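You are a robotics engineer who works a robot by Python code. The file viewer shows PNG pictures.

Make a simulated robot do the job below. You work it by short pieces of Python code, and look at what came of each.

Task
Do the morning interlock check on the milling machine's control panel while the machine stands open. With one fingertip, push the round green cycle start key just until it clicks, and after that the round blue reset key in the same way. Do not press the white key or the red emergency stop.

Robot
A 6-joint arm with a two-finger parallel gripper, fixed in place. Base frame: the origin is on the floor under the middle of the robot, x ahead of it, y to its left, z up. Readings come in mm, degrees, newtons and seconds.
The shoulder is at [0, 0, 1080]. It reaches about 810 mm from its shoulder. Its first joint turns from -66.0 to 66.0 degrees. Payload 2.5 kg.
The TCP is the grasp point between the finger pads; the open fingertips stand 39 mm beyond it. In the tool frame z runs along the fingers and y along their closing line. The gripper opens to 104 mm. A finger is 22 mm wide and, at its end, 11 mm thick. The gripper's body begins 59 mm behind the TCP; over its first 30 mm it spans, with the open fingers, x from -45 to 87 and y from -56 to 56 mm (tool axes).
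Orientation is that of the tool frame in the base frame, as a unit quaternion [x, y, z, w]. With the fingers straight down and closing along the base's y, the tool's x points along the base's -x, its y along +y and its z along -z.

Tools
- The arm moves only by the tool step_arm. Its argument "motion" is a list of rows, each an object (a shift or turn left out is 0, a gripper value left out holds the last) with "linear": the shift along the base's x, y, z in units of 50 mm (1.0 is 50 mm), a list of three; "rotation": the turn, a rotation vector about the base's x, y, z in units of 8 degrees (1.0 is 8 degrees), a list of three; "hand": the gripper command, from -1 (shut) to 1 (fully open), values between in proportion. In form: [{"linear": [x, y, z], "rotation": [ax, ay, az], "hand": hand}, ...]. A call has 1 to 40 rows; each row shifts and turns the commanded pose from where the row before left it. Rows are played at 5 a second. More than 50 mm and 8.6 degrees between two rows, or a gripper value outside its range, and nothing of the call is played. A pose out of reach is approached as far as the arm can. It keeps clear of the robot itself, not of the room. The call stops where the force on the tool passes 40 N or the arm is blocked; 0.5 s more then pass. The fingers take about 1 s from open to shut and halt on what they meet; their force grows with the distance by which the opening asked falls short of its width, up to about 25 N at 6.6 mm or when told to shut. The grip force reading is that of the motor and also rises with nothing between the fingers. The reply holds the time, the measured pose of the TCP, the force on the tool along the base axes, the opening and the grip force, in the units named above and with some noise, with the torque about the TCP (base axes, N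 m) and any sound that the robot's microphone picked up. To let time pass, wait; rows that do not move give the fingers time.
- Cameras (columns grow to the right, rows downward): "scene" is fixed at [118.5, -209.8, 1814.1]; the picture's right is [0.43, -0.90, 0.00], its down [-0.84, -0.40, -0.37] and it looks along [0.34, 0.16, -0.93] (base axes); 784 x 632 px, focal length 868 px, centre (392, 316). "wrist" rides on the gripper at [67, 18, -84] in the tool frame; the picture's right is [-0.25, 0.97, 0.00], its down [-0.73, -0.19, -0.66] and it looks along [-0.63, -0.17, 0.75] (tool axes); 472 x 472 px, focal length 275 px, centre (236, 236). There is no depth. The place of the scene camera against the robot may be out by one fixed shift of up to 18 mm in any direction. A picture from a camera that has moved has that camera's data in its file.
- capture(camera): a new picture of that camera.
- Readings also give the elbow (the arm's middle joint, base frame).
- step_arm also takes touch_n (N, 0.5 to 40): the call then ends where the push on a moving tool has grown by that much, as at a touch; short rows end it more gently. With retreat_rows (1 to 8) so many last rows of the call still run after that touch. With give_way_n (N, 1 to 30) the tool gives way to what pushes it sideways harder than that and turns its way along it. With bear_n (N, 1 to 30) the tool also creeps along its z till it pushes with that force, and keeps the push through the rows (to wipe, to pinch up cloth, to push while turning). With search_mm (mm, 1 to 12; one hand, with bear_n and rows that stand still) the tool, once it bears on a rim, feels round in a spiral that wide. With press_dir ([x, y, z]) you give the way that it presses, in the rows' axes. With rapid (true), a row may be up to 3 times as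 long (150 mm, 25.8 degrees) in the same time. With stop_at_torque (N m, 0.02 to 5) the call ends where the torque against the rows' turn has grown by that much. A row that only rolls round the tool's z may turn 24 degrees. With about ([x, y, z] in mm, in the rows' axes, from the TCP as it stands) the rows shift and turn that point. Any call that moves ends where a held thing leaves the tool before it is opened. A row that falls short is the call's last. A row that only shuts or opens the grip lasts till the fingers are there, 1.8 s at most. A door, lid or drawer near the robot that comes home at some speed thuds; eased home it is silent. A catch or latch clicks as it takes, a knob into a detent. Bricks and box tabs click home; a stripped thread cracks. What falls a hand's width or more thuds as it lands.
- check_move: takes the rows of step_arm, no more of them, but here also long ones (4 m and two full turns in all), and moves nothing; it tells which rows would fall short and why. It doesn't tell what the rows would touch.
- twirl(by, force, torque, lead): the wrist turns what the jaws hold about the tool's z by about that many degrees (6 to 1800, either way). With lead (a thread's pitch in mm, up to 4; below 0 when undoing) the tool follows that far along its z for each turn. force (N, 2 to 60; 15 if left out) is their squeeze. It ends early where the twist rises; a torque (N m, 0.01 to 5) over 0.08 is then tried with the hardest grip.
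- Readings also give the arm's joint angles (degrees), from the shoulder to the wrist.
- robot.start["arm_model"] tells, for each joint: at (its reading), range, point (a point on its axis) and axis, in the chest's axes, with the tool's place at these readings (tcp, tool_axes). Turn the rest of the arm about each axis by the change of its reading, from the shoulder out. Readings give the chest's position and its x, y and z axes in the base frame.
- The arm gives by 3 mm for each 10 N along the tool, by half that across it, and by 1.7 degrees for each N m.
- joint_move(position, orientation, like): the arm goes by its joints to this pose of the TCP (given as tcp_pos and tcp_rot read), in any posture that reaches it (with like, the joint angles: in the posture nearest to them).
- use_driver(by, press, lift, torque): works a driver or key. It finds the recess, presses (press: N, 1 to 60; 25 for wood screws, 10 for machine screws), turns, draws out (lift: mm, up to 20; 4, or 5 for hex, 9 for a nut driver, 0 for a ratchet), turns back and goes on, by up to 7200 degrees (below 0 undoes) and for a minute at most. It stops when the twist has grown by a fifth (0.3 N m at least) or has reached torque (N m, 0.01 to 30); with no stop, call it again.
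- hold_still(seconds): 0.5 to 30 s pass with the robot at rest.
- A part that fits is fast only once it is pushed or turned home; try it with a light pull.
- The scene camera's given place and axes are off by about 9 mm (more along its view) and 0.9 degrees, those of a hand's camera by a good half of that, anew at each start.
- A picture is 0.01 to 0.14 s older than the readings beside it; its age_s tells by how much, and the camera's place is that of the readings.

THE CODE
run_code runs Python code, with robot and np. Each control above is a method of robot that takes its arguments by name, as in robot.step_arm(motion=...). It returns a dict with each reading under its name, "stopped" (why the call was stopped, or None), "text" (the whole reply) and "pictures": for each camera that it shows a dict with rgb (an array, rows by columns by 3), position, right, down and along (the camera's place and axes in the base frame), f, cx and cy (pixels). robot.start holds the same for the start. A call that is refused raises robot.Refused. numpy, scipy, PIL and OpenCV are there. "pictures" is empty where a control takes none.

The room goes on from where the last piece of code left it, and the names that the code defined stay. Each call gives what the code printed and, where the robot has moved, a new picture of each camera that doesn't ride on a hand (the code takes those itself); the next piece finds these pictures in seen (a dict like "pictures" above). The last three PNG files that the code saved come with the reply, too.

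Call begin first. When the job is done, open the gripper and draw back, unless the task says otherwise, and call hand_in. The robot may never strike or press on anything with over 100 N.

Request:
begin()

```text
The code runs in /workdir/runs/start0.
time: 0.0
tcp_pos: [348.7, -34.0, 1262.4]
tcp_rot: [0.001, 1.0, 0.001, 0.001]
ft_force: [-0.4, 0.0, 0.5]
moment: [0.02, -0.01, 0.0]
gripper_width: 104.3
finger_force: 0.1
joint angles: [5.5, 10.7, 0.0, 69.6, -43.1, 123.8, -48.6]
elbow: [87.2, -8.9, 1398.9]
chest position: [0.7, -0.6, 1079.6]
chest axes: [[1.0, -0.0002, 0.0], [0.0002, 1.0, 0.0], [0.0, 0.0, 1.0]]
at 0 s; pictures: scene
```

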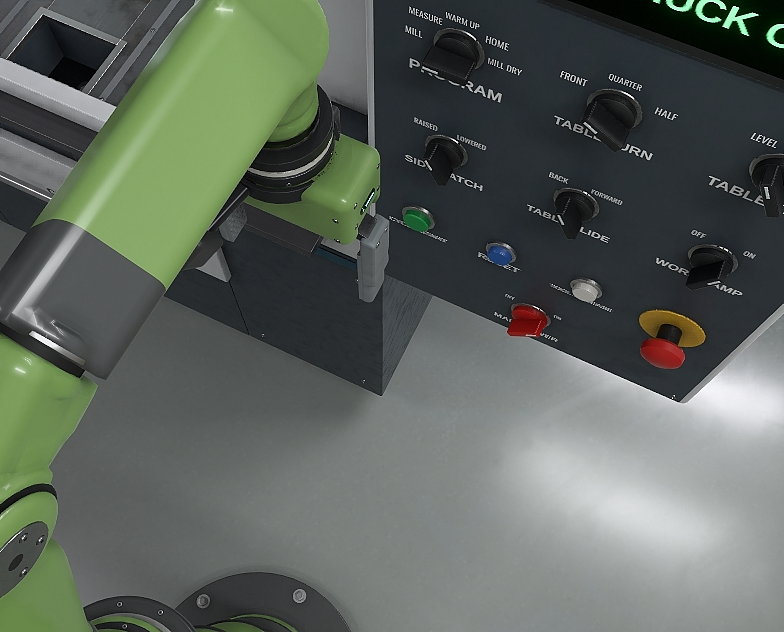

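```python
from PIL import Image
import json
print({k:v for k,v in robot.start.items() if k not in('pictures',)})
def save(p,name,scale=1):
    im=Image.fromarray(p['rgb'])
    if scale!=1: im=im.resize((int(im.width*scale),int(im.height*scale)),Image.LANCZOS)
    im.save(name)
r=robot.capture(camera='wrist')
print(r.keys())
w0=r['pictures']['wrist']
print({k:v for k,v in w0.items() if k!='rgb'})
save(w0,'w0.png',2)
s0=robot.start['pictures']['scene']
print({k:v for k,v in s0.items() if k!='rgb'})
Image.fromarray(s0['rgb'][160:400,360:740]).resize((1140,720),Image.LANCZOS).save('s0c.png')
```

```text
{'stopped': None, 'text': 'time: 0.0\ntcp_pos: [348.7, -34.0, 1262.4]\ntcp_rot: [0.001, 1.0, 0.001, 0.001]\nft_force: [-0.4, 0.0, 0.5]\nmoment: [0.02, -0.01, 0.0]\ngripper_width: 104.3\nfinger_force: 0.1\njoint angles: [5.5, 10.7, 0.0, 69.6, -43.1, 123.8, -48.6]\nelbow: [87.2, -8.9, 1398.9]\nchest position: [0.7, -0.6, 1079.6]\nchest axes: [[1.0, -0.0002, 0.0], [0.0002, 1.0, 0.0], [0.0, 0.0, 1.0]]', 'time': 0.0, 'tcp_pos': [348.7, -34.0, 1262.4], 'tcp_rot': [0.001, 1.0, 0.001, 0.001], 'ft_force': [-0.4, 0.0, 0.5], 'moment': [0.02, -0.01, 0.0], 'gripper_width': 104.3, 'finger_force': 0.1, 'joint angles': [5.5, 10.7, 0.0, 69.6, -43.1, 123.8, -48.6], 'elbow': [87.2, -8.9, 1398.9], 'chest position': [0.7, -0.6, 1079.6], 'chest axes': [[1.0, -0.0002, 0.0], [0.0002, 1.0, 0.0], [0.0, 0.0, 1.0]], 'arm_model': {'at': [5.53, 10.75, 0.0, 69.59, -43.06, 123.81, -48.62], 'range': [[-64.0, 64.0], [-84.0, 118.0], [0.0, 0.0], [2.0, 147.0], [-164.0, 164.0], [-164.0, 164.0], [-172.0, 172.0]], 'point': [[0.0, 0.0, -115.0], [0.0, 0.0, 0.0], [18.4, -1.8, 97.3], [88.0, -8.5, 319.1], [168.2, -16.3, 360.6], [348.4, -33.7, 391.4], [348.4, -33.6, 327.4]], 'axis': [[0.0, 0.0, -1.0], [0.0963, 0.9954, 0.0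], [0.0, 0.0, 0.0], [0.0963, 0.9954, 0.0], [0.9812, -0.0949, 0.1678], [0.6505, 0.5727, -0.4989], [0.0009, 0.0012, -1.0]], 'slides': [False, False, False, False, False, False, False], 'tcp': [348.6, -33.5, 182.9], 'tool_axes': [[-1.0, 0.0004, -0.0009], [0.0004, 1.0, 0.0012], [0.0009, 0.0012, -1.0]]}}
dict_keys(['stopped', 'text', 'taken', 'pictures'])
{'position': array([ 281. ,  -16.8, 1346.7]), 'right': array([ 0.254 ,  0.9672, -0.0011]), 'down': array([ 0.7288, -0.1907,  0.6576]), 'along': array([ 0.6359, -0.1678, -0.7534]), 'f': 275.0, 'cx': 236.0, 'cy': 236.0, 'age_s': 0.105}
{'position': array([ 118.5, -209.8, 1814.1]), 'right': array([ 0.4294, -0.9031,  0.    ]), 'down': array([-0.8377, -0.3983, -0.3735]), 'along': array([ 0.3373,  0.1604, -0.9276]), 'f': 868.2, 'cx': 392.0, 'cy': 316.0, 'age_s': 0.116}
at 0 s; pictures: w0.png, s0c.png
```

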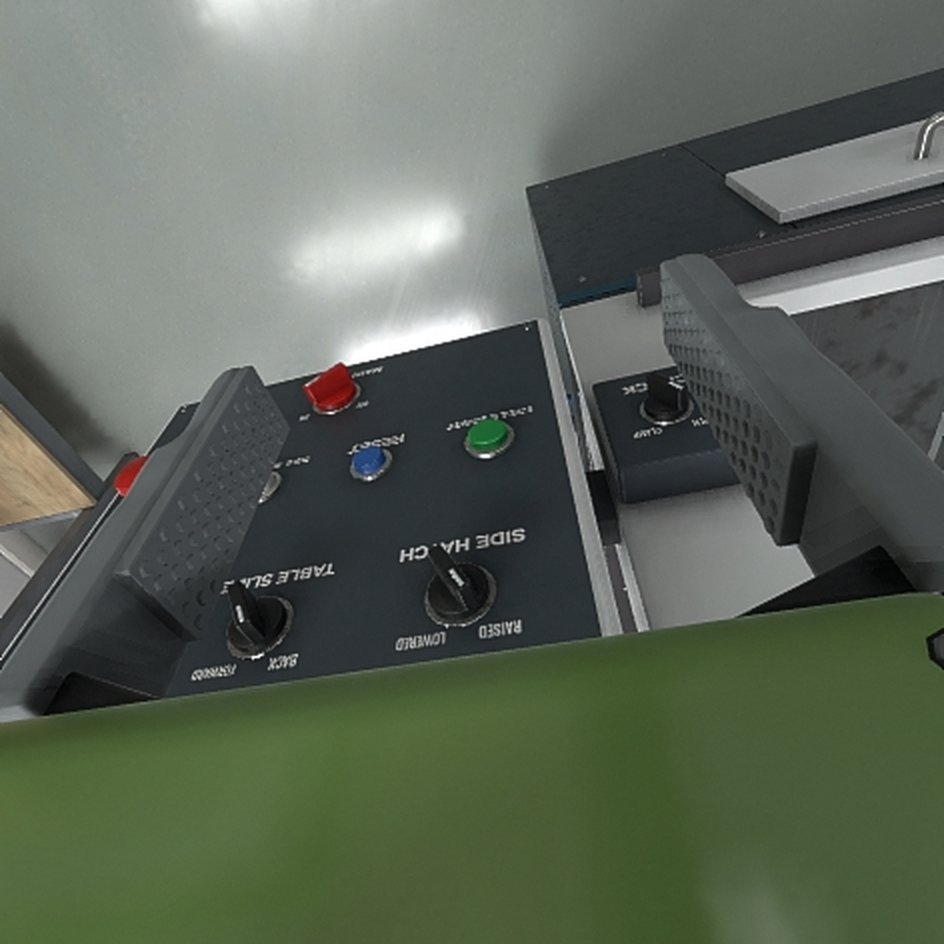

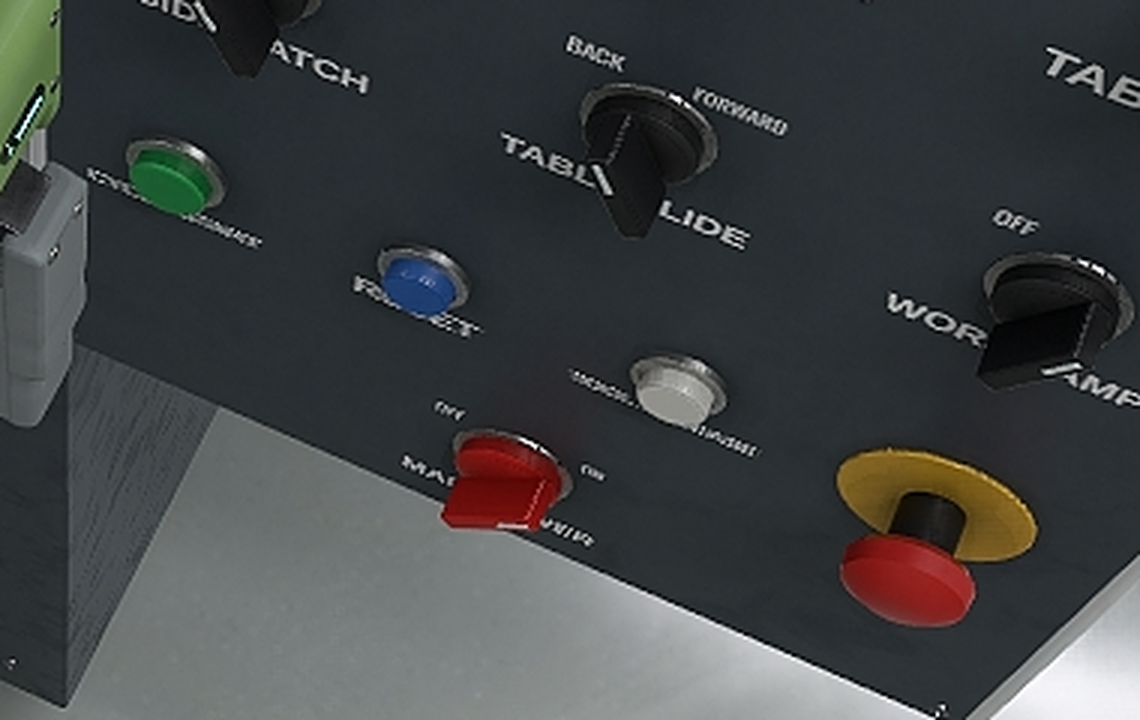

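```python
def ray(p,u,v):
    d=np.array(p['along'])+np.array(p['right'])*(u-p['cx'])/p['f']+np.array(p['down'])*(v-p['cy'])/p['f']
    return np.array(p['position'],float),d/np.linalg.norm(d)
def tri(rays):
    A=np.zeros((3,3));b=np.zeros(3)
    for o,d in rays:
        M=np.eye(3)-np.outer(d,d);A+=M;b+=M@o
    x=np.linalg.solve(A,b)
    return x,[float(np.linalg.norm(np.cross(x-o,d))) for o,d in rays]
def proj(p,X):
    d=np.array(X)-p['position'];z=d@p['along']
    return p['cx']+p['f']*(d@p['right'])/z,p['cy']+p['f']*(d@p['down'])/z
F={'green':((416.3,220.5),(243.5,216.5)),'blue':((499.3,255.5),(184,229.5)),
'hatchbase':((446,153),(230,297)),'slidebase':((576.5,205),(130,313)),'mainbase':((531,317),(167,198)),'screwR':((674,397),(92,204.5)),'cabcorner':((383,395),(263,94))}
for k,(a,b) in F.items():
    x,e=tri([ray(s0,*a),ray(w0,*b)]);print(k,x.round(1),np.round(e,1))
```

```text
green [ 487.8  -60.4 1069.3] [1.7 1.7]
blue [ 493.7 -145.8 1060.2] [0. 0.]
hatchbase [ 502.2  -79.2 1179.4] [2.5 2.5]
slidebase [ 506.6 -196.2 1174.9] [1.1 1.1]
mainbase [ 496.2 -194.9  955.7] [2.9 2.9]
screwR [ 504.3 -371.8  895.2] [4.9 4.9]
cabcorner [557.1  10.2 227.8] [14.7 14.7]
at 0 s; pictures: none, as the robot has not moved
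```

```python
from scipy.spatial.transform import Rotation as Rot
from scipy.optimize import least_squares
AM=robot.start['arm_model']; CH=np.array(robot.start['chest position'])
def fk(q,pts=False):
    T=np.eye(4);P=[]
    for i in range(7):
        a=np.array(AM['axis'][i]);p=np.array(AM['point'][i])
        P.append((T@np.r_[p,1])[:3]+CH)
        if np.linalg.norm(a)<.5: continue
        R=Rot.from_rotvec(a/np.linalg.norm(a)*np.radians(q[i]-AM['at'][i])).as_matrix()
        M=np.eye(4);M[:3,:3]=R;M[:3,3]=p-R@p
        T=T@M
    pos=(T@np.r_[AM['tcp'],1])[:3]+CH
    R=T[:3,:3]@np.array(AM['tool_axes']).T
    return (pos,R,P) if pts else (pos,R)
idx=[0,1,3,4,5,6]
lo=np.array([AM['range'][i][0] for i in idx]);hi=np.array([AM['range'][i][1] for i in idx])
def ik(pos,R,q0):
    def f(x):
        q=np.zeros(7);q[idx]=x;p,Rr=fk(q)
        return np.r_[p-pos,200*Rot.from_matrix(Rr@R.T).as_rotvec()]
    s=least_squares(f,np.clip(np.array(q0)[idx],lo+.01,hi-.01),bounds=(lo,hi))
    q=np.zeros(7);q[idx]=s.x
    return q,np.linalg.norm(s.fun)
def allik(pos,R,n=14):
    out=[];rng=np.random.default_rng(0)
    for k in range(n):
        q0=np.array([10,10,0,110,rng.uniform(-160,160),rng.uniform(-160,160),rng.uniform(-160,160)])
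        q,e=ik(pos,R,q0)
        if e<1 and not any(np.abs(q-o).max()<2 for o in out): out.append(q)
    return out
def toolR(pitch,yaw,roll):
    # pitch: deg below horizontal; roll 0 = tool x down, y along +y
    R0=np.array([[0,0,-1],[0,1,0],[1,0,0]],float).T
    return Rot.from_euler('z',yaw,degrees=True).as_matrix()@Rot.from_euler('y',pitch,degrees=True).as_matrix()@R0@Rot.from_euler('z',roll,degrees=True).as_matrix()
print(toolR(90,0,0).round(2))
for pitch in (0,15,25):
  for roll in (0,90,-90,180):
    R=toolR(pitch,0,roll)
    for tip in ([420,-60,1065],[490,-60,1065],[490,-146,1065]):
        pos=np.array(tip)-R[:,2]*39
        print(pitch,roll,tip,[q.round(0).tolist() for q in allik(pos,R,8)])
```

```text
[[-1.  0.  0.]
 [ 0.  1.  0.]
 [-0.  0. -1.]]
0 0 [420, -60, 1065] []
0 0 [490, -60, 1065] [[14.0, 35.0, 0.0, 143.0, 20.0, -107.0, 34.0]]
0 0 [490, -146, 1065] [[31.0, 36.0, 0.0, 136.0, -0.0, -100.0, 35.0]]
0 90 [420, -60, 1065] []
0 90 [490, -60, 1065] [[14.0, 35.0, 0.0, 143.0, 20.0, -107.0, 124.0], [14.0, 35.0, 0.0, 143.0, 132.0, 107.0, -123.0]]
0 90 [490, -146, 1065] [[31.0, 36.0, 0.0, 136.0, -0.0, -100.0, 125.0], [31.0, 36.0, 0.0, 136.0, 118.0, 100.0, -117.0]]
0 -90 [420, -60, 1065] []
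0 -90 [490, -60, 1065] [[14.0, 35.0, 0.0, 143.0, 20.0, -107.0, -56.0], [14.0, 35.0, 0.0, 143.0, 132.0, 107.0, 57.0]]
0 -90 [490, -146, 1065] [[31.0, 36.0, 0.0, 136.0, -0.0, -100.0, -55.0], [31.0, 36.0, 0.0, 136.0, 118.0, 100.0, 63.0]]
0 180 [420, -60, 1065] []
0 180 [490, -60, 1065] [[14.0, 35.0, 0.0, 143.0, 20.0, -107.0, -146.0], [14.0, 35.0, 0.0, 143.0, 132.0, 107.0, -33.0]]
0 180 [490, -146, 1065] [[31.0, 36.0, 0.0, 136.0, -0.0, -100.0, -145.0], [31.0, 36.0, 0.0, 136.0, 118.0, 100.0, -27.0]]
15 0 [420, -60, 1065] []
15 0 [490, -60, 1065] [[13.0, 21.0, 0.0, 140.0, 3.0, -67.0, 23.0]]
15 0 [490, -146, 1065] [[30.0, 24.0, 0.0, 133.0, -18.0, -66.0, 31.0]]
15 90 [420, -60, 1065] []
15 90 [490, -60, 1065] [[13.0, 21.0, 0.0, 140.0, 3.0, -67.0, 113.0], [13.0, 21.0, 0.0, 140.0, 146.0, 67.0, -103.0]]
15 90 [490, -146, 1065] [[30.0, 24.0, 0.0, 133.0, -18.0, -66.0, 121.0], [30.0, 24.0, 0.0, 133.0, 126.0, 66.0, -95.0]]
15 -90 [420, -60, 1065] []
15 -90 [490, -60, 1065] [[13.0, 21.0, 0.0, 140.0, 3.0, -67.0, -67.0], [13.0, 21.0, 0.0, 140.0, 146.0, 67.0, 77.0]]
15 -90 [490, -146, 1065] [[30.0, 25.0, 0.0, 133.0, -18.0, -66.0, -59.0], [30.0, 25.0, 0.0, 133.0, 126.0, 66.0, 85.0]]
15 180 [420, -60, 1065] []
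15 180 [490, -60, 1065] [[13.0, 21.0, 0.0, 140.0, 3.0, -67.0, -157.0], [13.0, 21.0, 0.0, 140.0, 146.0, 67.0, -13.0]]
15 180 [490, -146, 1065] [[30.0, 24.0, 0.0, 133.0, -18.0, -66.0, -149.0], [30.0, 24.0, 0.0, 133.0, 126.0, 66.0, -5.0]]
25 0 [420, -60, 1065] []
25 0 [490, -60, 1065] [[13.0, 15.0, 0.0, 135.0, -9.0, -42.0, 21.0]]
25 0 [490, -146, 1065] [[29.0, 19.0, 0.0, 128.0, 124.0, 45.0, -167.0], [29.0, 19.0, 0.0, 128.0, -33.0, -45.0, 36.0]]
25 90 [420, -60, 1065] []
25 90 [490, -60, 1065] [[13.0, 15.0, 0.0, 135.0, -9.0, -42.0, 111.0], [13.0, 15.0, 0.0, 135.0, 150.0, 42.0, -90.0]]
25 90 [490, -146, 1065] [[29.0, 19.0, 0.0, 128.0, -33.0, -45.0, 126.0], [29.0, 19.0, 0.0, 128.0, 124.0, 45.0, -77.0]]
25 -90 [420, -60, 1065] []
25 -90 [490, -60, 1065] [[13.0, 15.0, 0.0, 135.0, -9.0, -42.0, -69.0], [13.0, 15.0, 0.0, 135.0, 150.0, 42.0, 90.0]]
25 -90 [490, -146, 1065] [[29.0, 19.0, 0.0, 128.0, -33.0, -45.0, -54.0], [29.0, 19.0, 0.0, 128.0, 124.0, 45.0, 103.0]]
25 180 [420, -60, 1065] []
25 180 [490, -60, 1065] [[13.0, 15.0, 0.0, 135.0, -9.0, -42.0, -159.0], [13.0, 15.0, 0.0, 135.0, 150.0, 42.0, -0.0]]
25 180 [490, -146, 1065] [[29.0, 19.0, 0.0, 128.0, -33.0, -45.0, -144.0], [29.0, 19.0, 0.0, 128.0, 124.0, 45.0, 13.0]]
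at 0 s; pictures: none, as the robot has not moved
```

```python
q_now=np.array(AM['at'])
def hull(w=104):
    P=[]
    for sx in(-11,11):
        for sy in(-1,1):
            P.append([sx,sy*(w/2+11),39])
    for x in(-45,87):
        for y in(-56,56):
            for z in(-59,-89): P.append([x,y,z])
    P.append([100,18,-84])
    return np.array(P,float)
for roll in(-90,90):
  R=toolR(25,0,roll)
  for tip in ([430,-110,1100],[420,-110,1120],[410,-110,1140]):
    pos=np.array(tip)-R[:,2]*39
    q,e=ik(pos,R,[20,10,0,140,-9,-42,21+roll]);print(roll,tip,q.round(1),round(e,2))
    mx=[]
    for t in np.linspace(0,1,11):
        p,Rr=fk(q_now+(q-q_now)*t);H=p+hull(40)@Rr.T
        mx.append(H[H[:,0].argmax()].round(0).tolist())
    print(mx)
```

```text
-90 [430, -110, 1100] [ 28.1   4.2   0.  139.8 -36.3 -41.4 -50.9] 0.0
[[394.0, 22.0, 1322.0], [411.0, -121.0, 1306.0], [425.0, -144.0, 1292.0], [436.0, -159.0, 1278.0], [444.0, -165.0, 1263.0], [454.0, -214.0, 1155.0], [465.0, -210.0, 1145.0], [471.0, -195.0, 1136.0], [469.0, -170.0, 1130.0], [460.0, -138.0, 1127.0], [443.0, -121.0, 1128.0]]
-90 [420, -110, 1120] [ 29.3  -0.4   0.  139.2 -44.6 -38.3 -43.9] 0.0
[[394.0, 22.0, 1322.0], [407.0, -124.0, 1310.0], [418.0, -149.0, 1301.0], [427.0, -167.0, 1291.0], [433.0, -175.0, 1281.0], [443.0, -228.0, 1179.0], [454.0, -224.0, 1172.0], [460.0, -207.0, 1164.0], [460.0, -180.0, 1157.0], [451.0, -143.0, 1151.0], [433.0, -121.0, 1148.0]]
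-90 [410, -110, 1140] [ 30.6  -4.7   0.  138.2 -54.2 -36.  -35.1] 0.0
[[394.0, 22.0, 1322.0], [404.0, -127.0, 1315.0], [412.0, -156.0, 1311.0], [418.0, -175.0, 1307.0], [422.0, -185.0, 1302.0], [433.0, -243.0, 1206.0], [444.0, -238.0, 1202.0], [451.0, -220.0, 1196.0], [451.0, -189.0, 1187.0], [442.0, -148.0, 1177.0], [423.0, -121.0, 1168.0]]
90 [430, -110, 1100] [ 28.1   4.1   0.  139.8 -36.3 -41.4 129.1] 0.0
[[394.0, 22.0, 1322.0], [415.0, -25.0, 1292.0], [431.0, -68.0, 1271.0], [443.0, -104.0, 1257.0], [449.0, -131.0, 1248.0], [459.0, -189.0, 1143.0], [468.0, -193.0, 1138.0], [472.0, -187.0, 1134.0], [469.0, -172.0, 1130.0], [459.0, -149.0, 1128.0], [443.0, -121.0, 1128.0]]
90 [420, -110, 1120] [ 29.3  -0.4   0.  139.2 -44.6 -38.3 136.1] 0.0
[[394.0, 22.0, 1322.0], [413.0, -29.0, 1295.0], [428.0, -75.0, 1278.0], [437.0, -113.0, 1269.0], [441.0, -141.0, 1266.0], [450.0, -203.0, 1167.0], [459.0, -207.0, 1164.0], [462.0, -199.0, 1161.0], [459.0, -181.0, 1157.0], [450.0, -133.0, 1147.0], [433.0, -121.0, 1148.0]]
90 [410, -110, 1140] [ 30.6  -4.7   0.  138.2 -54.2 -36.  144.9] 0.0
[[394.0, 22.0, 1322.0], [412.0, -32.0, 1298.0], [424.0, -82.0, 1286.0], [431.0, -123.0, 1283.0], [432.0, -153.0, 1285.0], [441.0, -219.0, 1193.0], [450.0, -223.0, 1194.0], [453.0, -212.0, 1193.0], [451.0, -172.0, 1176.0], [441.0, -139.0, 1172.0], [423.0, -121.0, 1168.0]]
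at 0 s; pictures: none, as the robot has not moved
```

```python
Rd=toolR(90,0,0)
qa,e=ik(np.array([290,-50,1262.]),Rd,q_now);print(qa.round(1),e)
R=toolR(25,0,-90)
for tip in ([380,-70,1200],[360,-60,1230],[380,-50,1180]):
    pos=np.array(tip)-R[:,2]*39
    q,e=ik(pos,R,[20,-10,0,140,-30,-42,-50]);print(tip,q.round(1),round(e,2))
    mx=[]
    for t in np.linspace(0,1,11):
        p,Rr,P=fk(qa+(q-qa)*t,True);H=p+hull(40)@Rr.T
        mx.append(H[H[:,0].argmax()].round(0).tolist())
    print(mx, P[3].round(0))
print(robot.check_move(motion=[{'linear':[-1.17,-0.32,0]}])['text'])
```

```text
[  9.7   0.3   0.   82.5 -40.9 120.1 -50.6] 5.7671163532227e-14
[380, -70, 1200] [ 24.1 -19.5   0.  135.8 -85.5 -25.2  -2.4] 0.0
[[335.0, 6.0, 1351.0], [337.0, -143.0, 1326.0], [340.0, -170.0, 1337.0], [344.0, -185.0, 1349.0], [352.0, -248.0, 1271.0], [371.0, -251.0, 1287.0], [390.0, -237.0, 1296.0], [405.0, -208.0, 1295.0], [413.0, -166.0, 1283.0], [410.0, -115.0, 1260.0], [393.0, -81.0, 1228.0]] [ -76.   34. 1400.]
[360, -60, 1230] [  23.8  -25.7    0.   133.  -106.3  -27.1   21.4] 0.0
[[335.0, 6.0, 1351.0], [335.0, -41.0, 1306.0], [335.0, -82.0, 1302.0], [336.0, -112.0, 1306.0], [344.0, -227.0, 1272.0], [361.0, -232.0, 1294.0], [378.0, -239.0, 1365.0], [393.0, -202.0, 1364.0], [401.0, -154.0, 1345.0], [395.0, -101.0, 1309.0], [373.0, -71.0, 1258.0]] [-108.   47. 1389.]
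[380, -50, 1180] [ 17.7 -19.2   0.  140.2 -68.5 -19.3 -20.2] 0.0
[[335.0, 6.0, 1351.0], [339.0, -133.0, 1320.0], [345.0, -152.0, 1323.0], [351.0, -162.0, 1327.0], [357.0, -163.0, 1330.0], [374.0, -215.0, 1244.0], [391.0, -203.0, 1248.0], [404.0, -177.0, 1247.0], [411.0, -139.0, 1240.0], [408.0, -92.0, 1226.0], [393.0, -61.0, 1208.0]] [ -78.   25. 1400.]
every row is in reach
at 0 s; pictures: scene
```

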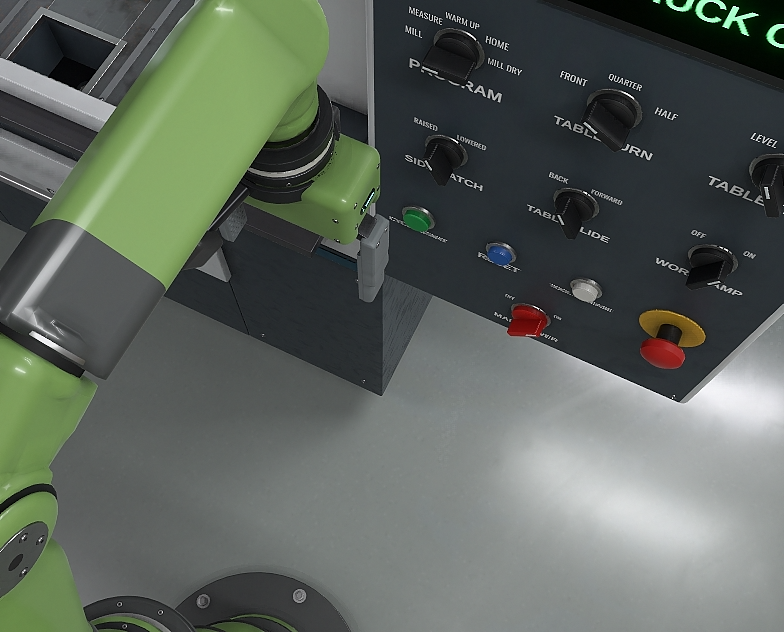

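```python
def state(r): 
    return r['tcp_pos'],r['tcp_rot'],r['ft_force'],r['gripper_width'],r['joint angles'],r['stopped']
def shift(d,hand=None,step=25,**kw):
    d=np.array(d,float);n=max(1,int(np.ceil(np.linalg.norm(d)/step)))
    rows=[{'linear':(d/n/50).tolist()} for _ in range(n)]
    if hand is not None:
        for r_ in rows: r_['hand']=hand
    return robot.step_arm(motion=rows,**kw)
def wcap():
    robot.hold_still(seconds=0.5)
    return robot.capture(camera='wrist')['pictures']['wrist']
r=shift([-10,-70,-80]);print(state(r));w1=wcap();save(w1,'w1.png',2)
r=shift([-48,55,80]);print(state(r));w2=wcap();save(w2,'w2.png',2)
```

```text
([337.2, -103.9, 1184.6], [0.001, 1.0, 0.001, 0.0], [-0.1, -0.8, -1.3], 104.3, [17.2, 9.6, 0.0, 87.8, -30.3, 99.3, -47.7], None)
([290.1, -48.5, 1265.1], [0.001, 1.0, 0.0, 0.001], [-0.8, 0.1, 0.1], 104.3, [9.6, 0.4, 0.0, 82.1, -41.0, 120.3, -50.6], None)
at 4 s; pictures: scene, w1.png, w2.png
```

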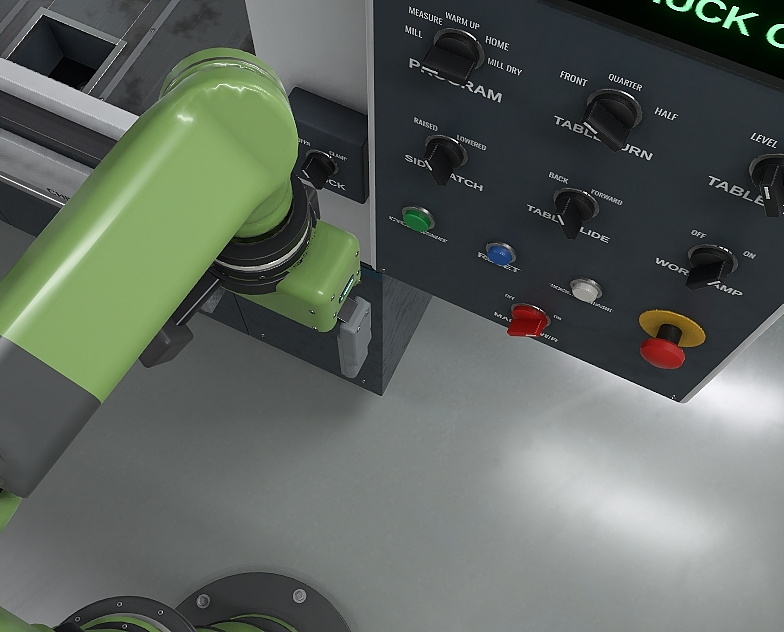

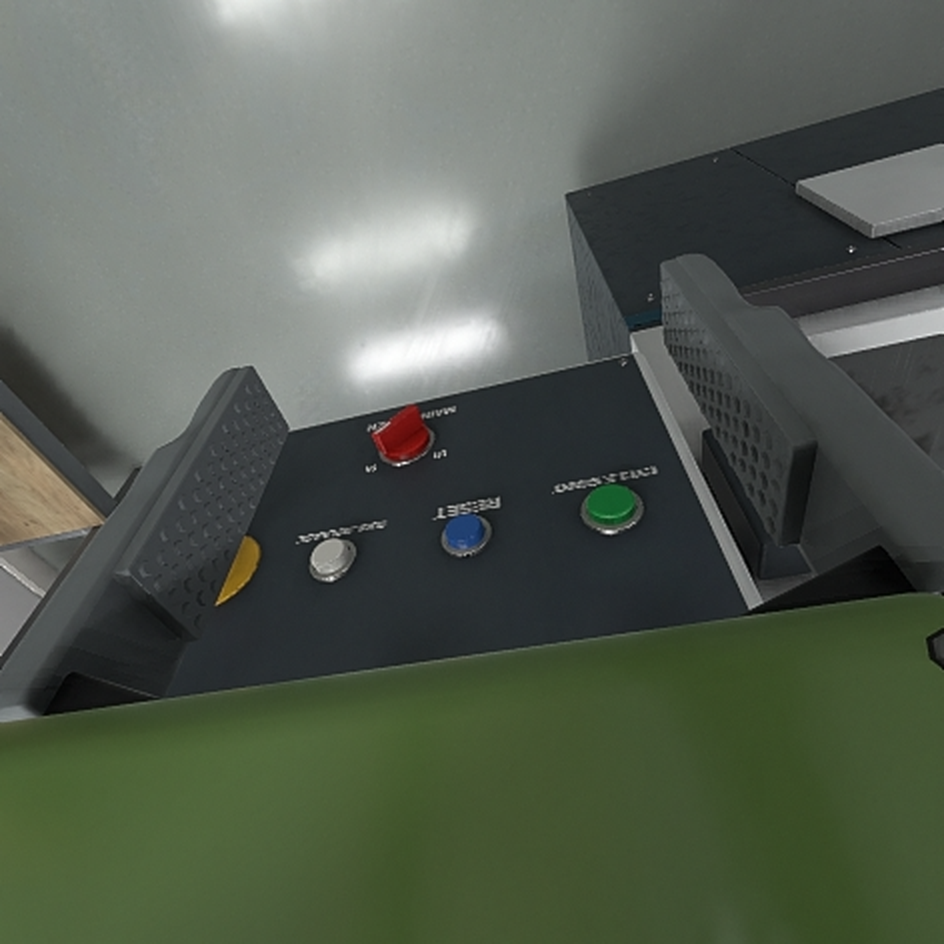

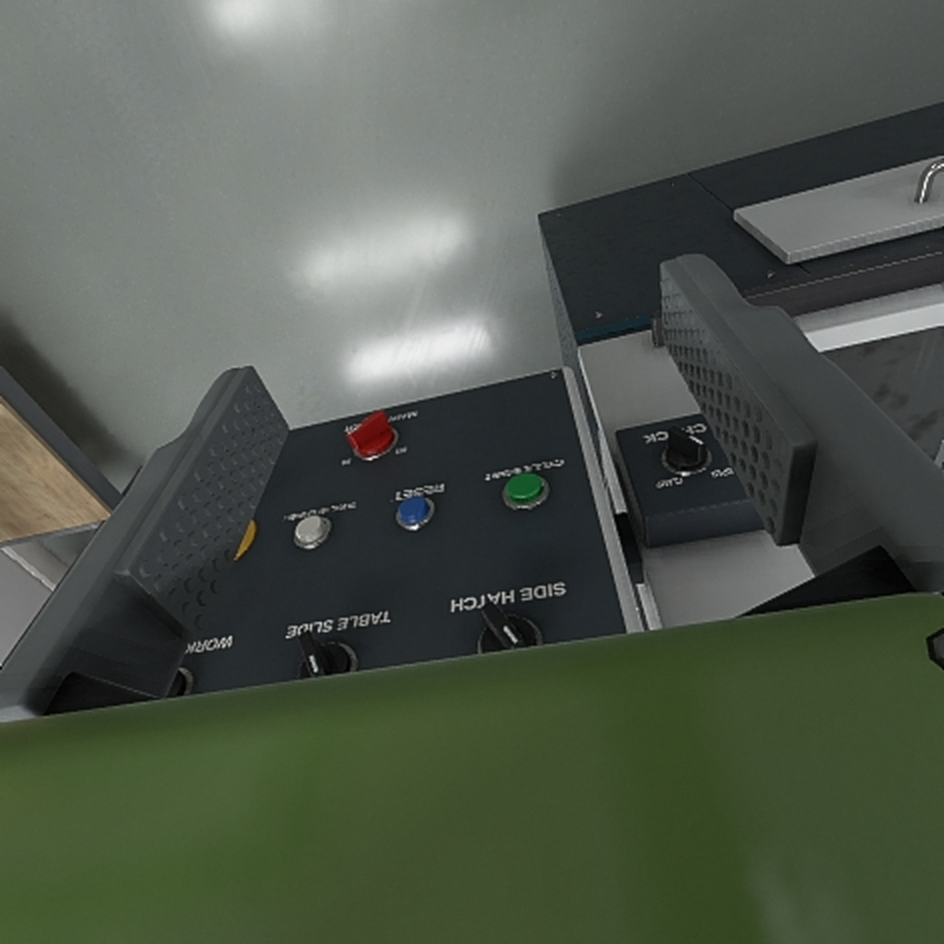

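```python
G={'green':[(w0,243.5,216.5),(w1,305.5,251),(w2,262,243.5)],'blue':[(w0,184,229.5),(w1,231.5,264),(w2,206,254)]}
for k,v in G.items():
    x,e=tri([ray(*a) for a in v]);print(k,x.round(1),np.round(e,1))
r=robot.step_arm(motion=[{'hand':-0.23}]);print(state(r))
qa=np.array(r['joint angles'])
R=toolR(25,0,-90)
pos=np.array([385,-75,1170])-R[:,2]*39
q,e=ik(pos,R,[20,-10,0,140,-30,-42,-50]);print(q.round(1),round(e,2))
mx=[]
for t in np.linspace(0,1,11):
    p,Rr,P=fk(qa+(q-qa)*t,True);H=p+hull(40)@Rr.T
    mx.append(H[:,0].max().round(0))
print(mx,P[3].round(0))
if e<1 and max(mx)<428:
    r=robot.joint_move(position=pos.tolist(),orientation=Rot.from_matrix(R).as_quat().tolist(),like=q.tolist())
    print(r['text'])
    w3=wcap();save(w3,'w3.png',2)
```

```text
green [ 509.   -64.8 1036.8] [1.6 0.9 1.1]
blue [ 512.8 -156.3 1032.8] [1.9 1.2 0.8]
([290.3, -48.3, 1265.3], [0.001, 1.0, 0.001, 0.0], [-0.3, 0.3, -0.2], 40.1, [9.5, 0.5, 0.0, 81.9, -41.1, 120.5, -50.7], None)
[ 25.  -15.5   0.  140.  -66.  -27.3 -22.7] 0.0
[np.float64(336.0), np.float64(342.0), np.float64(349.0), np.float64(356.0), np.float64(362.0), np.float64(379.0), np.float64(396.0), np.float64(409.0), np.float64(416.0), np.float64(413.0), np.float64(398.0)] [ -55.   25. 1405.]
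time: 8.9
tcp_pos: [349.5, -75.0, 1186.0]
tcp_rot: [-0.595, 0.597, -0.381, 0.38]
ft_force: [0.5, 0.1, 0.9]
moment: [-0.01, 0.01, -0.01]
gripper_width: 40.1
finger_force: 0.0
joint angles: [24.8, -15.3, 0.0, 139.9, -65.4, -27.1, -23.3]
elbow: [-56.2, 26.9, 1408.3]
chest position: [0.7, -0.6, 1079.6]
chest axes: [[1.0, 0.0, 0.0], [0.0, 1.0, 0.0], [0.0, 0.0, 1.0]]
at 9 s; pictures: scene, w3.png
```

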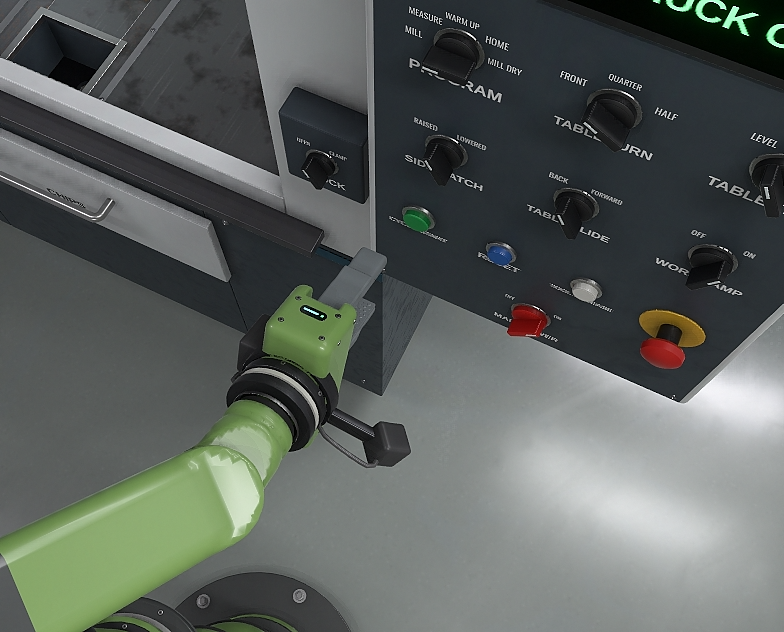

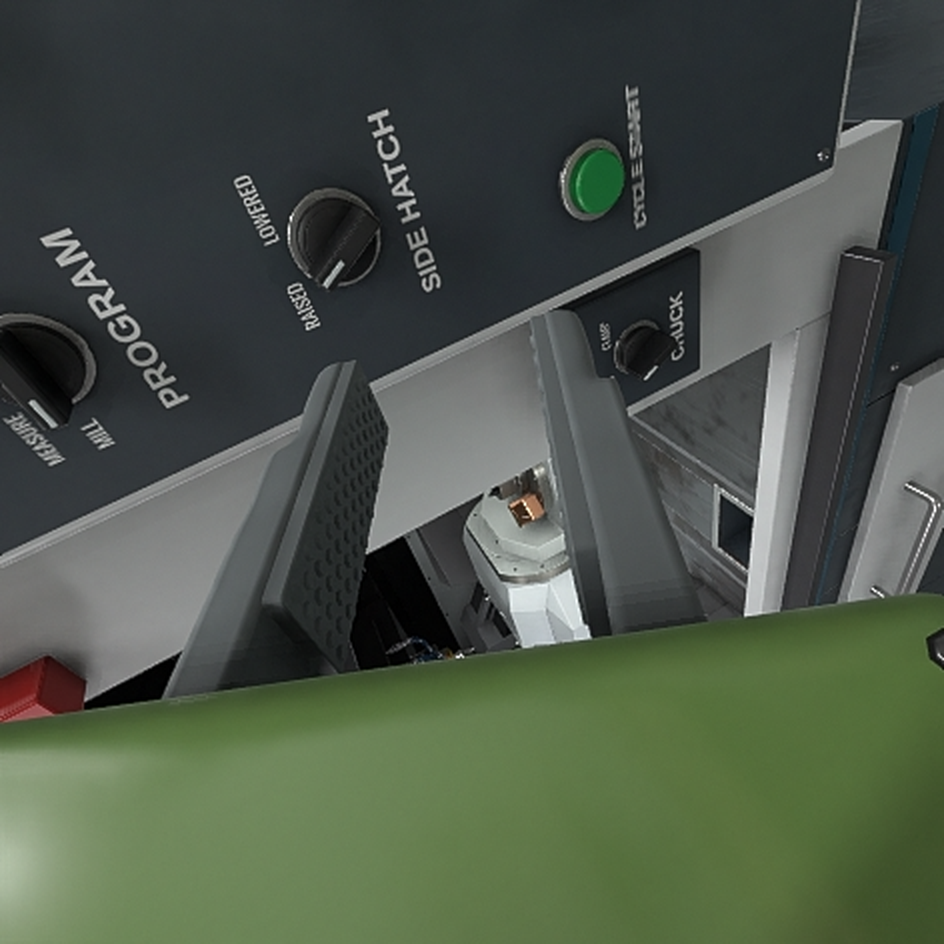

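```python
import cv2
def pose():
    r=robot.hold_still(seconds=0.5)
    return np.array(r['tcp_pos']),Rot.from_quat(r['tcp_rot']).as_matrix(),r
print(tri([ray(*a) for a in G['green']+[(w3,298.5,90)]]))
views=[]
def view(name):
    p,Rr,r=pose();w=robot.capture(camera='wrist')['pictures']['wrist'];w['tcp']=p;w['R']=Rr;views.append(w);save(w,name,2);print(name,p,r['joint angles']);return w
def goto(target,R=None,step=20,**kw):
    p,Rr,_=pose();d=np.array(target)-p
    rv=np.zeros(3) if R is None else np.degrees(Rot.from_matrix(R@Rr.T).as_rotvec())
    n=max(1,int(np.ceil(np.linalg.norm(d)/step)),int(np.ceil(np.linalg.norm(rv)/4)))
    rows=[{'linear':(d/n/50).tolist(),'rotation':(rv/n/8).tolist()} for _ in range(n)]
    c=robot.check_move(motion=rows)['text']
    if 'every row is in reach' not in c: print('CHECK:',c);return None
    r=robot.step_arm(motion=rows,**kw)
    if r['stopped']: print('STOPPED',r['stopped'])
    return r
w3=view('w3.png')
for i,t in enumerate([[385,-150,1130],[390,-170,1060],[400,-90,1080]]):
    q,e=ik(np.array(t,float),R,q);print(q.round(0),e)
    if goto(t) is None: break
    view(f'w{4+i}.png')
```

```text
(array([ 498.69048456,  -64.57573716, 1050.51477758]), [1.0602000949819905, 3.5366526853711333, 2.7246842369774567, 4.504124123751996])
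w3.png [ 349.4  -75.  1186.1] [24.8, -15.3, 0.0, 139.9, -65.5, -27.0, -23.3]
[ 37.   4.   0. 136. -52. -44. -39.] 1.3024447567266927e-12
w4.png [ 385.9 -149.4 1129.6] [37.0, 4.2, 0.0, 135.6, -51.2, -43.8, -39.5]
[ 40.  18.   0. 138. -37. -56. -55.] 1.2621937504334683e-11
w5.png [ 388.4 -171.6 1062.4] [40.3, 17.8, 0.0, 137.9, -36.9, -55.9, -54.3]
[ 23.  10.   0. 144. -19. -49. -62.] 2.2457648484296956e-13
w6.png [ 401.6  -89.5 1079.3] [22.7, 10.5, 0.0, 143.7, -18.6, -48.6, -62.8]
at 17 s; pictures: scene, w4.png, w5.png, w6.png
```

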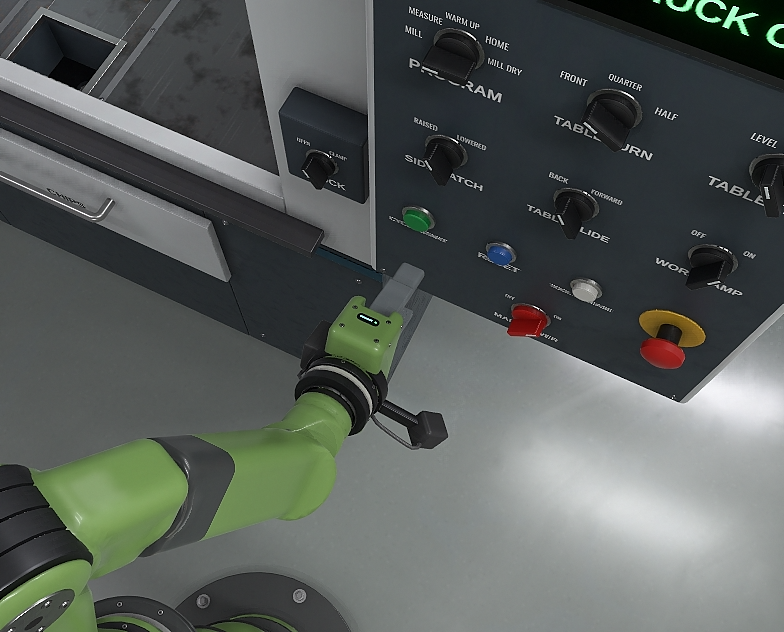

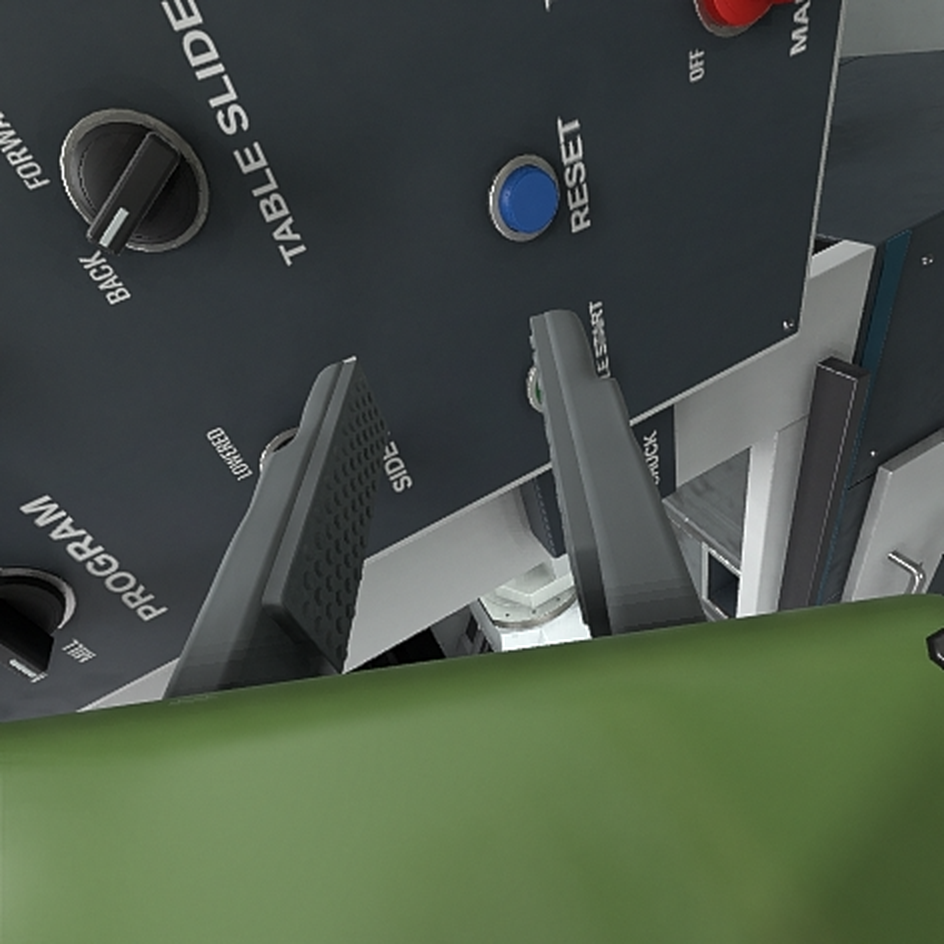

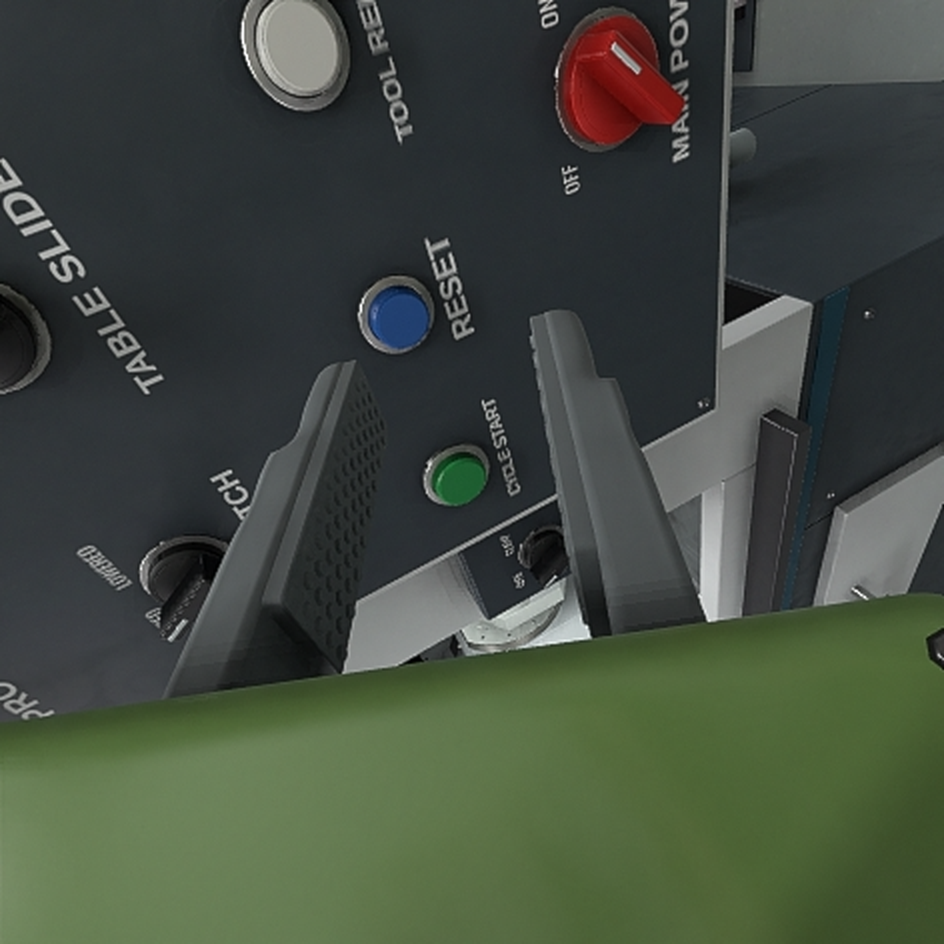

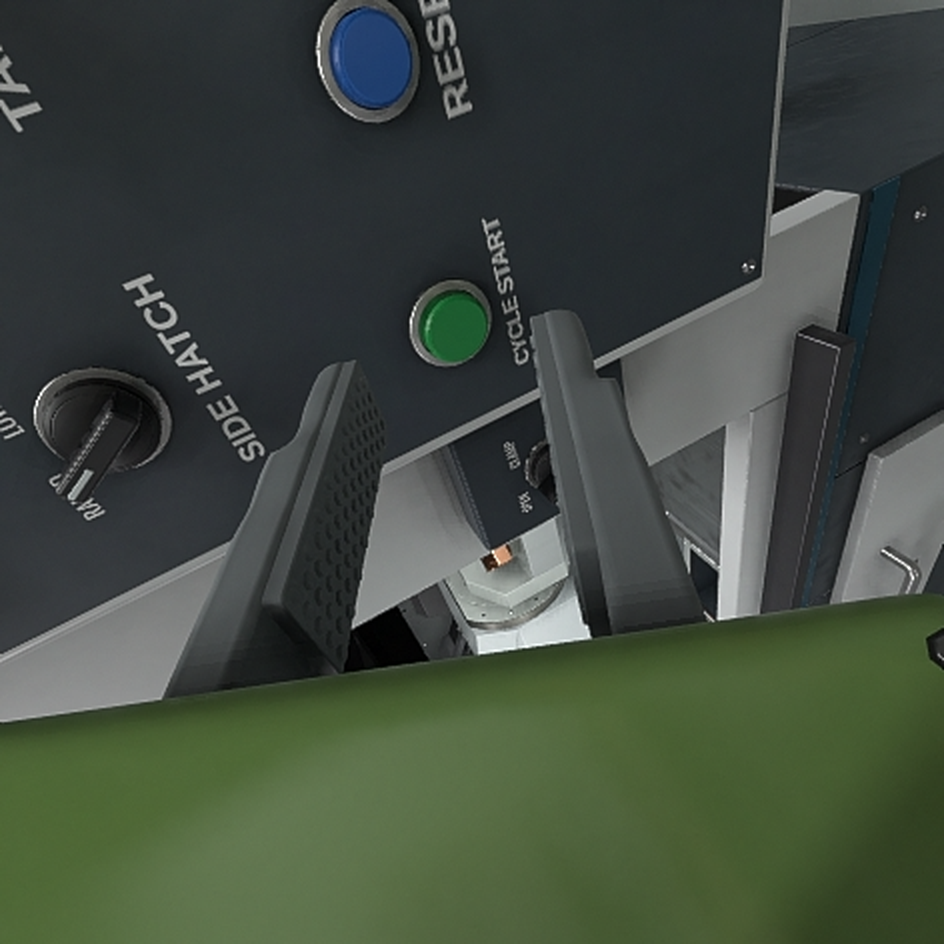

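```python
w3,w4,w5,w6=views[:4]
obs=[(w0,{'g':(487,433),'b':(368,459),'s':(527.5,327.5),'h':(460,594),'t':(260,626)}),
(w1,{'g':(611,502),'b':(463,528),'w':(329,555),'s':(623.5,362.5)}),
(w2,{'g':(524,487),'b':(412,508),'w':(309,528),'s':(554,374)}),
(w3,{'g':(600,180),'s':(823.5,155.5),'h':(335,238)}),
(w4,{'b':(531,200),'s':(788,325),'t':(135,180)}),
(w5,{'b':(401,318),'g':(461,479),'w':(298,45),'s':(703.5,403.5)}),
(w6,{'b':(372,58),'g':(455,328),'s':(748.5,267),'h':(103,420)})]
sobs={'g':(416.3,220.7),'b':(499.3,255.7),'w':(584.5,292.3),'s':(383,270),'h':(446,153),'t':(576.5,205)}
names=['g','b','w','s','h','t']
def camM(p): return np.array([p['right'],p['down'],p['along']]).T
def corr(p,e):
    M=camM(p);M2=M@Rot.from_rotvec(np.radians(e[3:6])).as_matrix()
    o=dict(p);o['position']=p['position']+M@e[:3];o['right'],o['down'],o['along']=M2.T;return o
def res(x):
    X=dict(zip(names,x[12:].reshape(-1,3)));r=[]
    for p,o in obs:
        c=corr(p,x[:6])
        for k,uv in o.items(): r+=list((np.array(proj(c,X[k]))-np.array(uv)/2)/0.8)
    c=corr(s0,x[6:12])
    for k,uv in sobs.items(): r+=list((np.array(proj(c,X[k]))-np.array(uv))/0.8)
    return np.r_[r,x[:3]/3,x[3:6]/0.4,x[6:9]/8,x[9:12]/0.6]
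x0=np.r_[np.zeros(12),np.array([[500,-64,1050],[500,-150,1050],[500,-240,1050],[505,-10,900],[505,-80,1170],[505,-200,1170]]).ravel()]
S=least_squares(res,x0);print(S.x[:12].round(2));print(dict(zip(names,S.x[12:].reshape(-1,3).round(1).tolist())));print(np.sqrt(np.mean(S.fun**2)),np.abs(S.fun).max())
C=np.linalg.inv(S.jac.T@S.jac);print(np.sqrt(np.diag(C)).round(1))
# zoom crops
tiles=[]
for p,o in obs:
    for k in 'gb':
        if k in o:
            u,v=o[k];im=Image.fromarray(p['rgb']).crop((int(u/2)-30,int(v/2)-30,int(u/2)+30,int(v/2)+30)).resize((300,300),Image.BICUBIC);a=np.array(im)
            cv2.drawMarker(a,(int((u/2-int(u/2)+30)*5),int((v/2-int(v/2)+30)*5)),(255,0,0),cv2.MARKER_CROSS,10);tiles.append(a)
Image.fromarray(np.vstack([np.hstack(tiles[i:i+4]) for i in(0,4,8)])).save('tiles.png')
```

```text
[ 5.21  1.96 -3.7   0.1   0.    0.3   1.78  3.9   3.17  0.54  0.45  0.18]
{'g': [512.2, -59.6, 1037.6], 'b': [511.5, -150.2, 1037.9], 'w': [511.1, -240.4, 1038.0], 's': [518.5, -19.0, 878.3], 'h': [517.6, -80.9, 1168.5], 't': [517.8, -201.3, 1167.6]}
0.6351270849561039 1.7375263337261604
[1.8 1.3 2.3 0.2 0.2 0.2 3.8 4.1 4.2 0.3 0.2 0.3 1.6 1.5 2.3 1.6 1.4 2.3
 1.9 1.5 2.3 1.8 1.7 2.7 1.6 1.5 2.2 1.7 1.5 2.2]
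at 17 s; pictures: tiles.png
```

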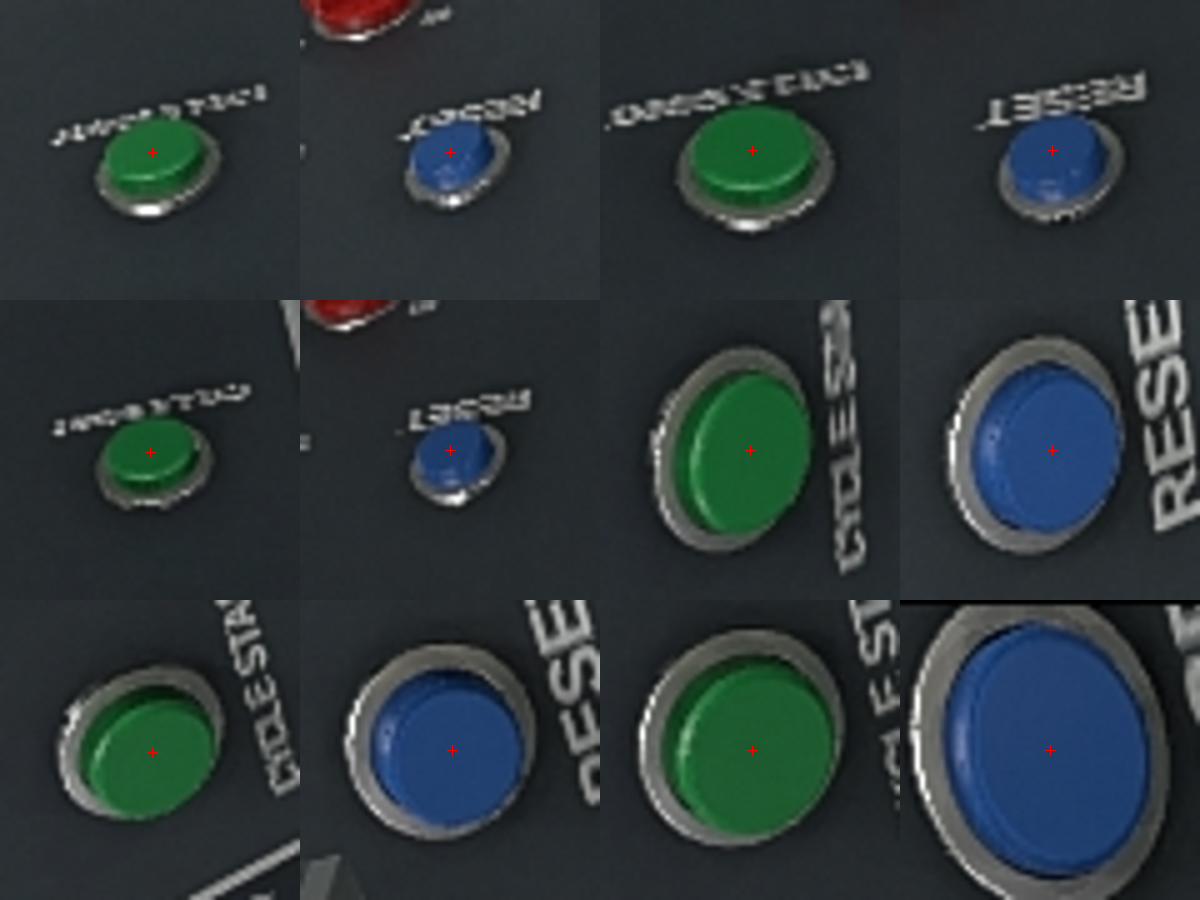

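```python
EW=S.x[:6];ES=S.x[6:12];KP=dict(zip(names,S.x[12:].reshape(-1,3)))
TIP=np.array([0,-28.5,38.5])
def tcp_for(key,gap): return KP[key]-R@TIP-np.array([gap,0,0])
print(tcp_for('g',20))
goto(tcp_for('g',20),R,step=15)
def overlay(name,key):
    w=view('tmp.png');c=corr(w,EW);sc=4
    a=np.array(Image.fromarray(w['rgb']).resize((472*sc,472*sc),Image.BICUBIC))
    for x in(-11,11):
        for y in(-31,-20,20,31):
            u,v=proj(c,w['tcp']+w['R']@np.array([x,y,39]));cv2.circle(a,(int(u*sc),int(v*sc)),3,(255,255,0),-1)
    u,v=proj(c,w['tcp']+w['R']@TIP);cv2.circle(a,(int(u*sc),int(v*sc)),3,(255,0,255),-1)
    u,v=proj(c,KP[key]);cv2.drawMarker(a,(int(u*sc),int(v*sc)),(255,0,0),cv2.MARKER_CROSS,14)
    Image.fromarray(a[400:1200,400:1300]).save(name)
    print('tip',(w['tcp']+w['R']@TIP).round(1))
    s=robot.capture(camera='scene')['pictures']['scene'];c=corr(s,ES);sc=5
    a=np.array(Image.fromarray(s['rgb']).resize((784*sc,632*sc),Image.BICUBIC))
    for x in(-11,11):
        for y in(-31,-20):
            u,v=proj(c,w['tcp']+w['R']@np.array([x,y,39]));cv2.circle(a,(int(u*sc),int(v*sc)),3,(255,255,0),-1)
    u,v=proj(c,KP[key]);cv2.drawMarker(a,(int(u*sc),int(v*sc)),(255,0,0),cv2.MARKER_CROSS,14)
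    u=int(u*sc);v=int(v*sc)
    Image.fromarray(a[v-250:v+400,u-400:u+400]).save('s_'+name)
overlay('ov.png','g')
```

```text
[ 445.28867771  -59.56649092 1028.07370672]
tmp.png [ 442.3  -58.2 1027.1] [13.2, 24.8, 0.0, 139.8, -0.3, -58.5, -69.8]
tip [ 489.2  -58.  1036.6]
at 20 s; pictures: scene, tmp.png, ov.png, s_ov.png
```

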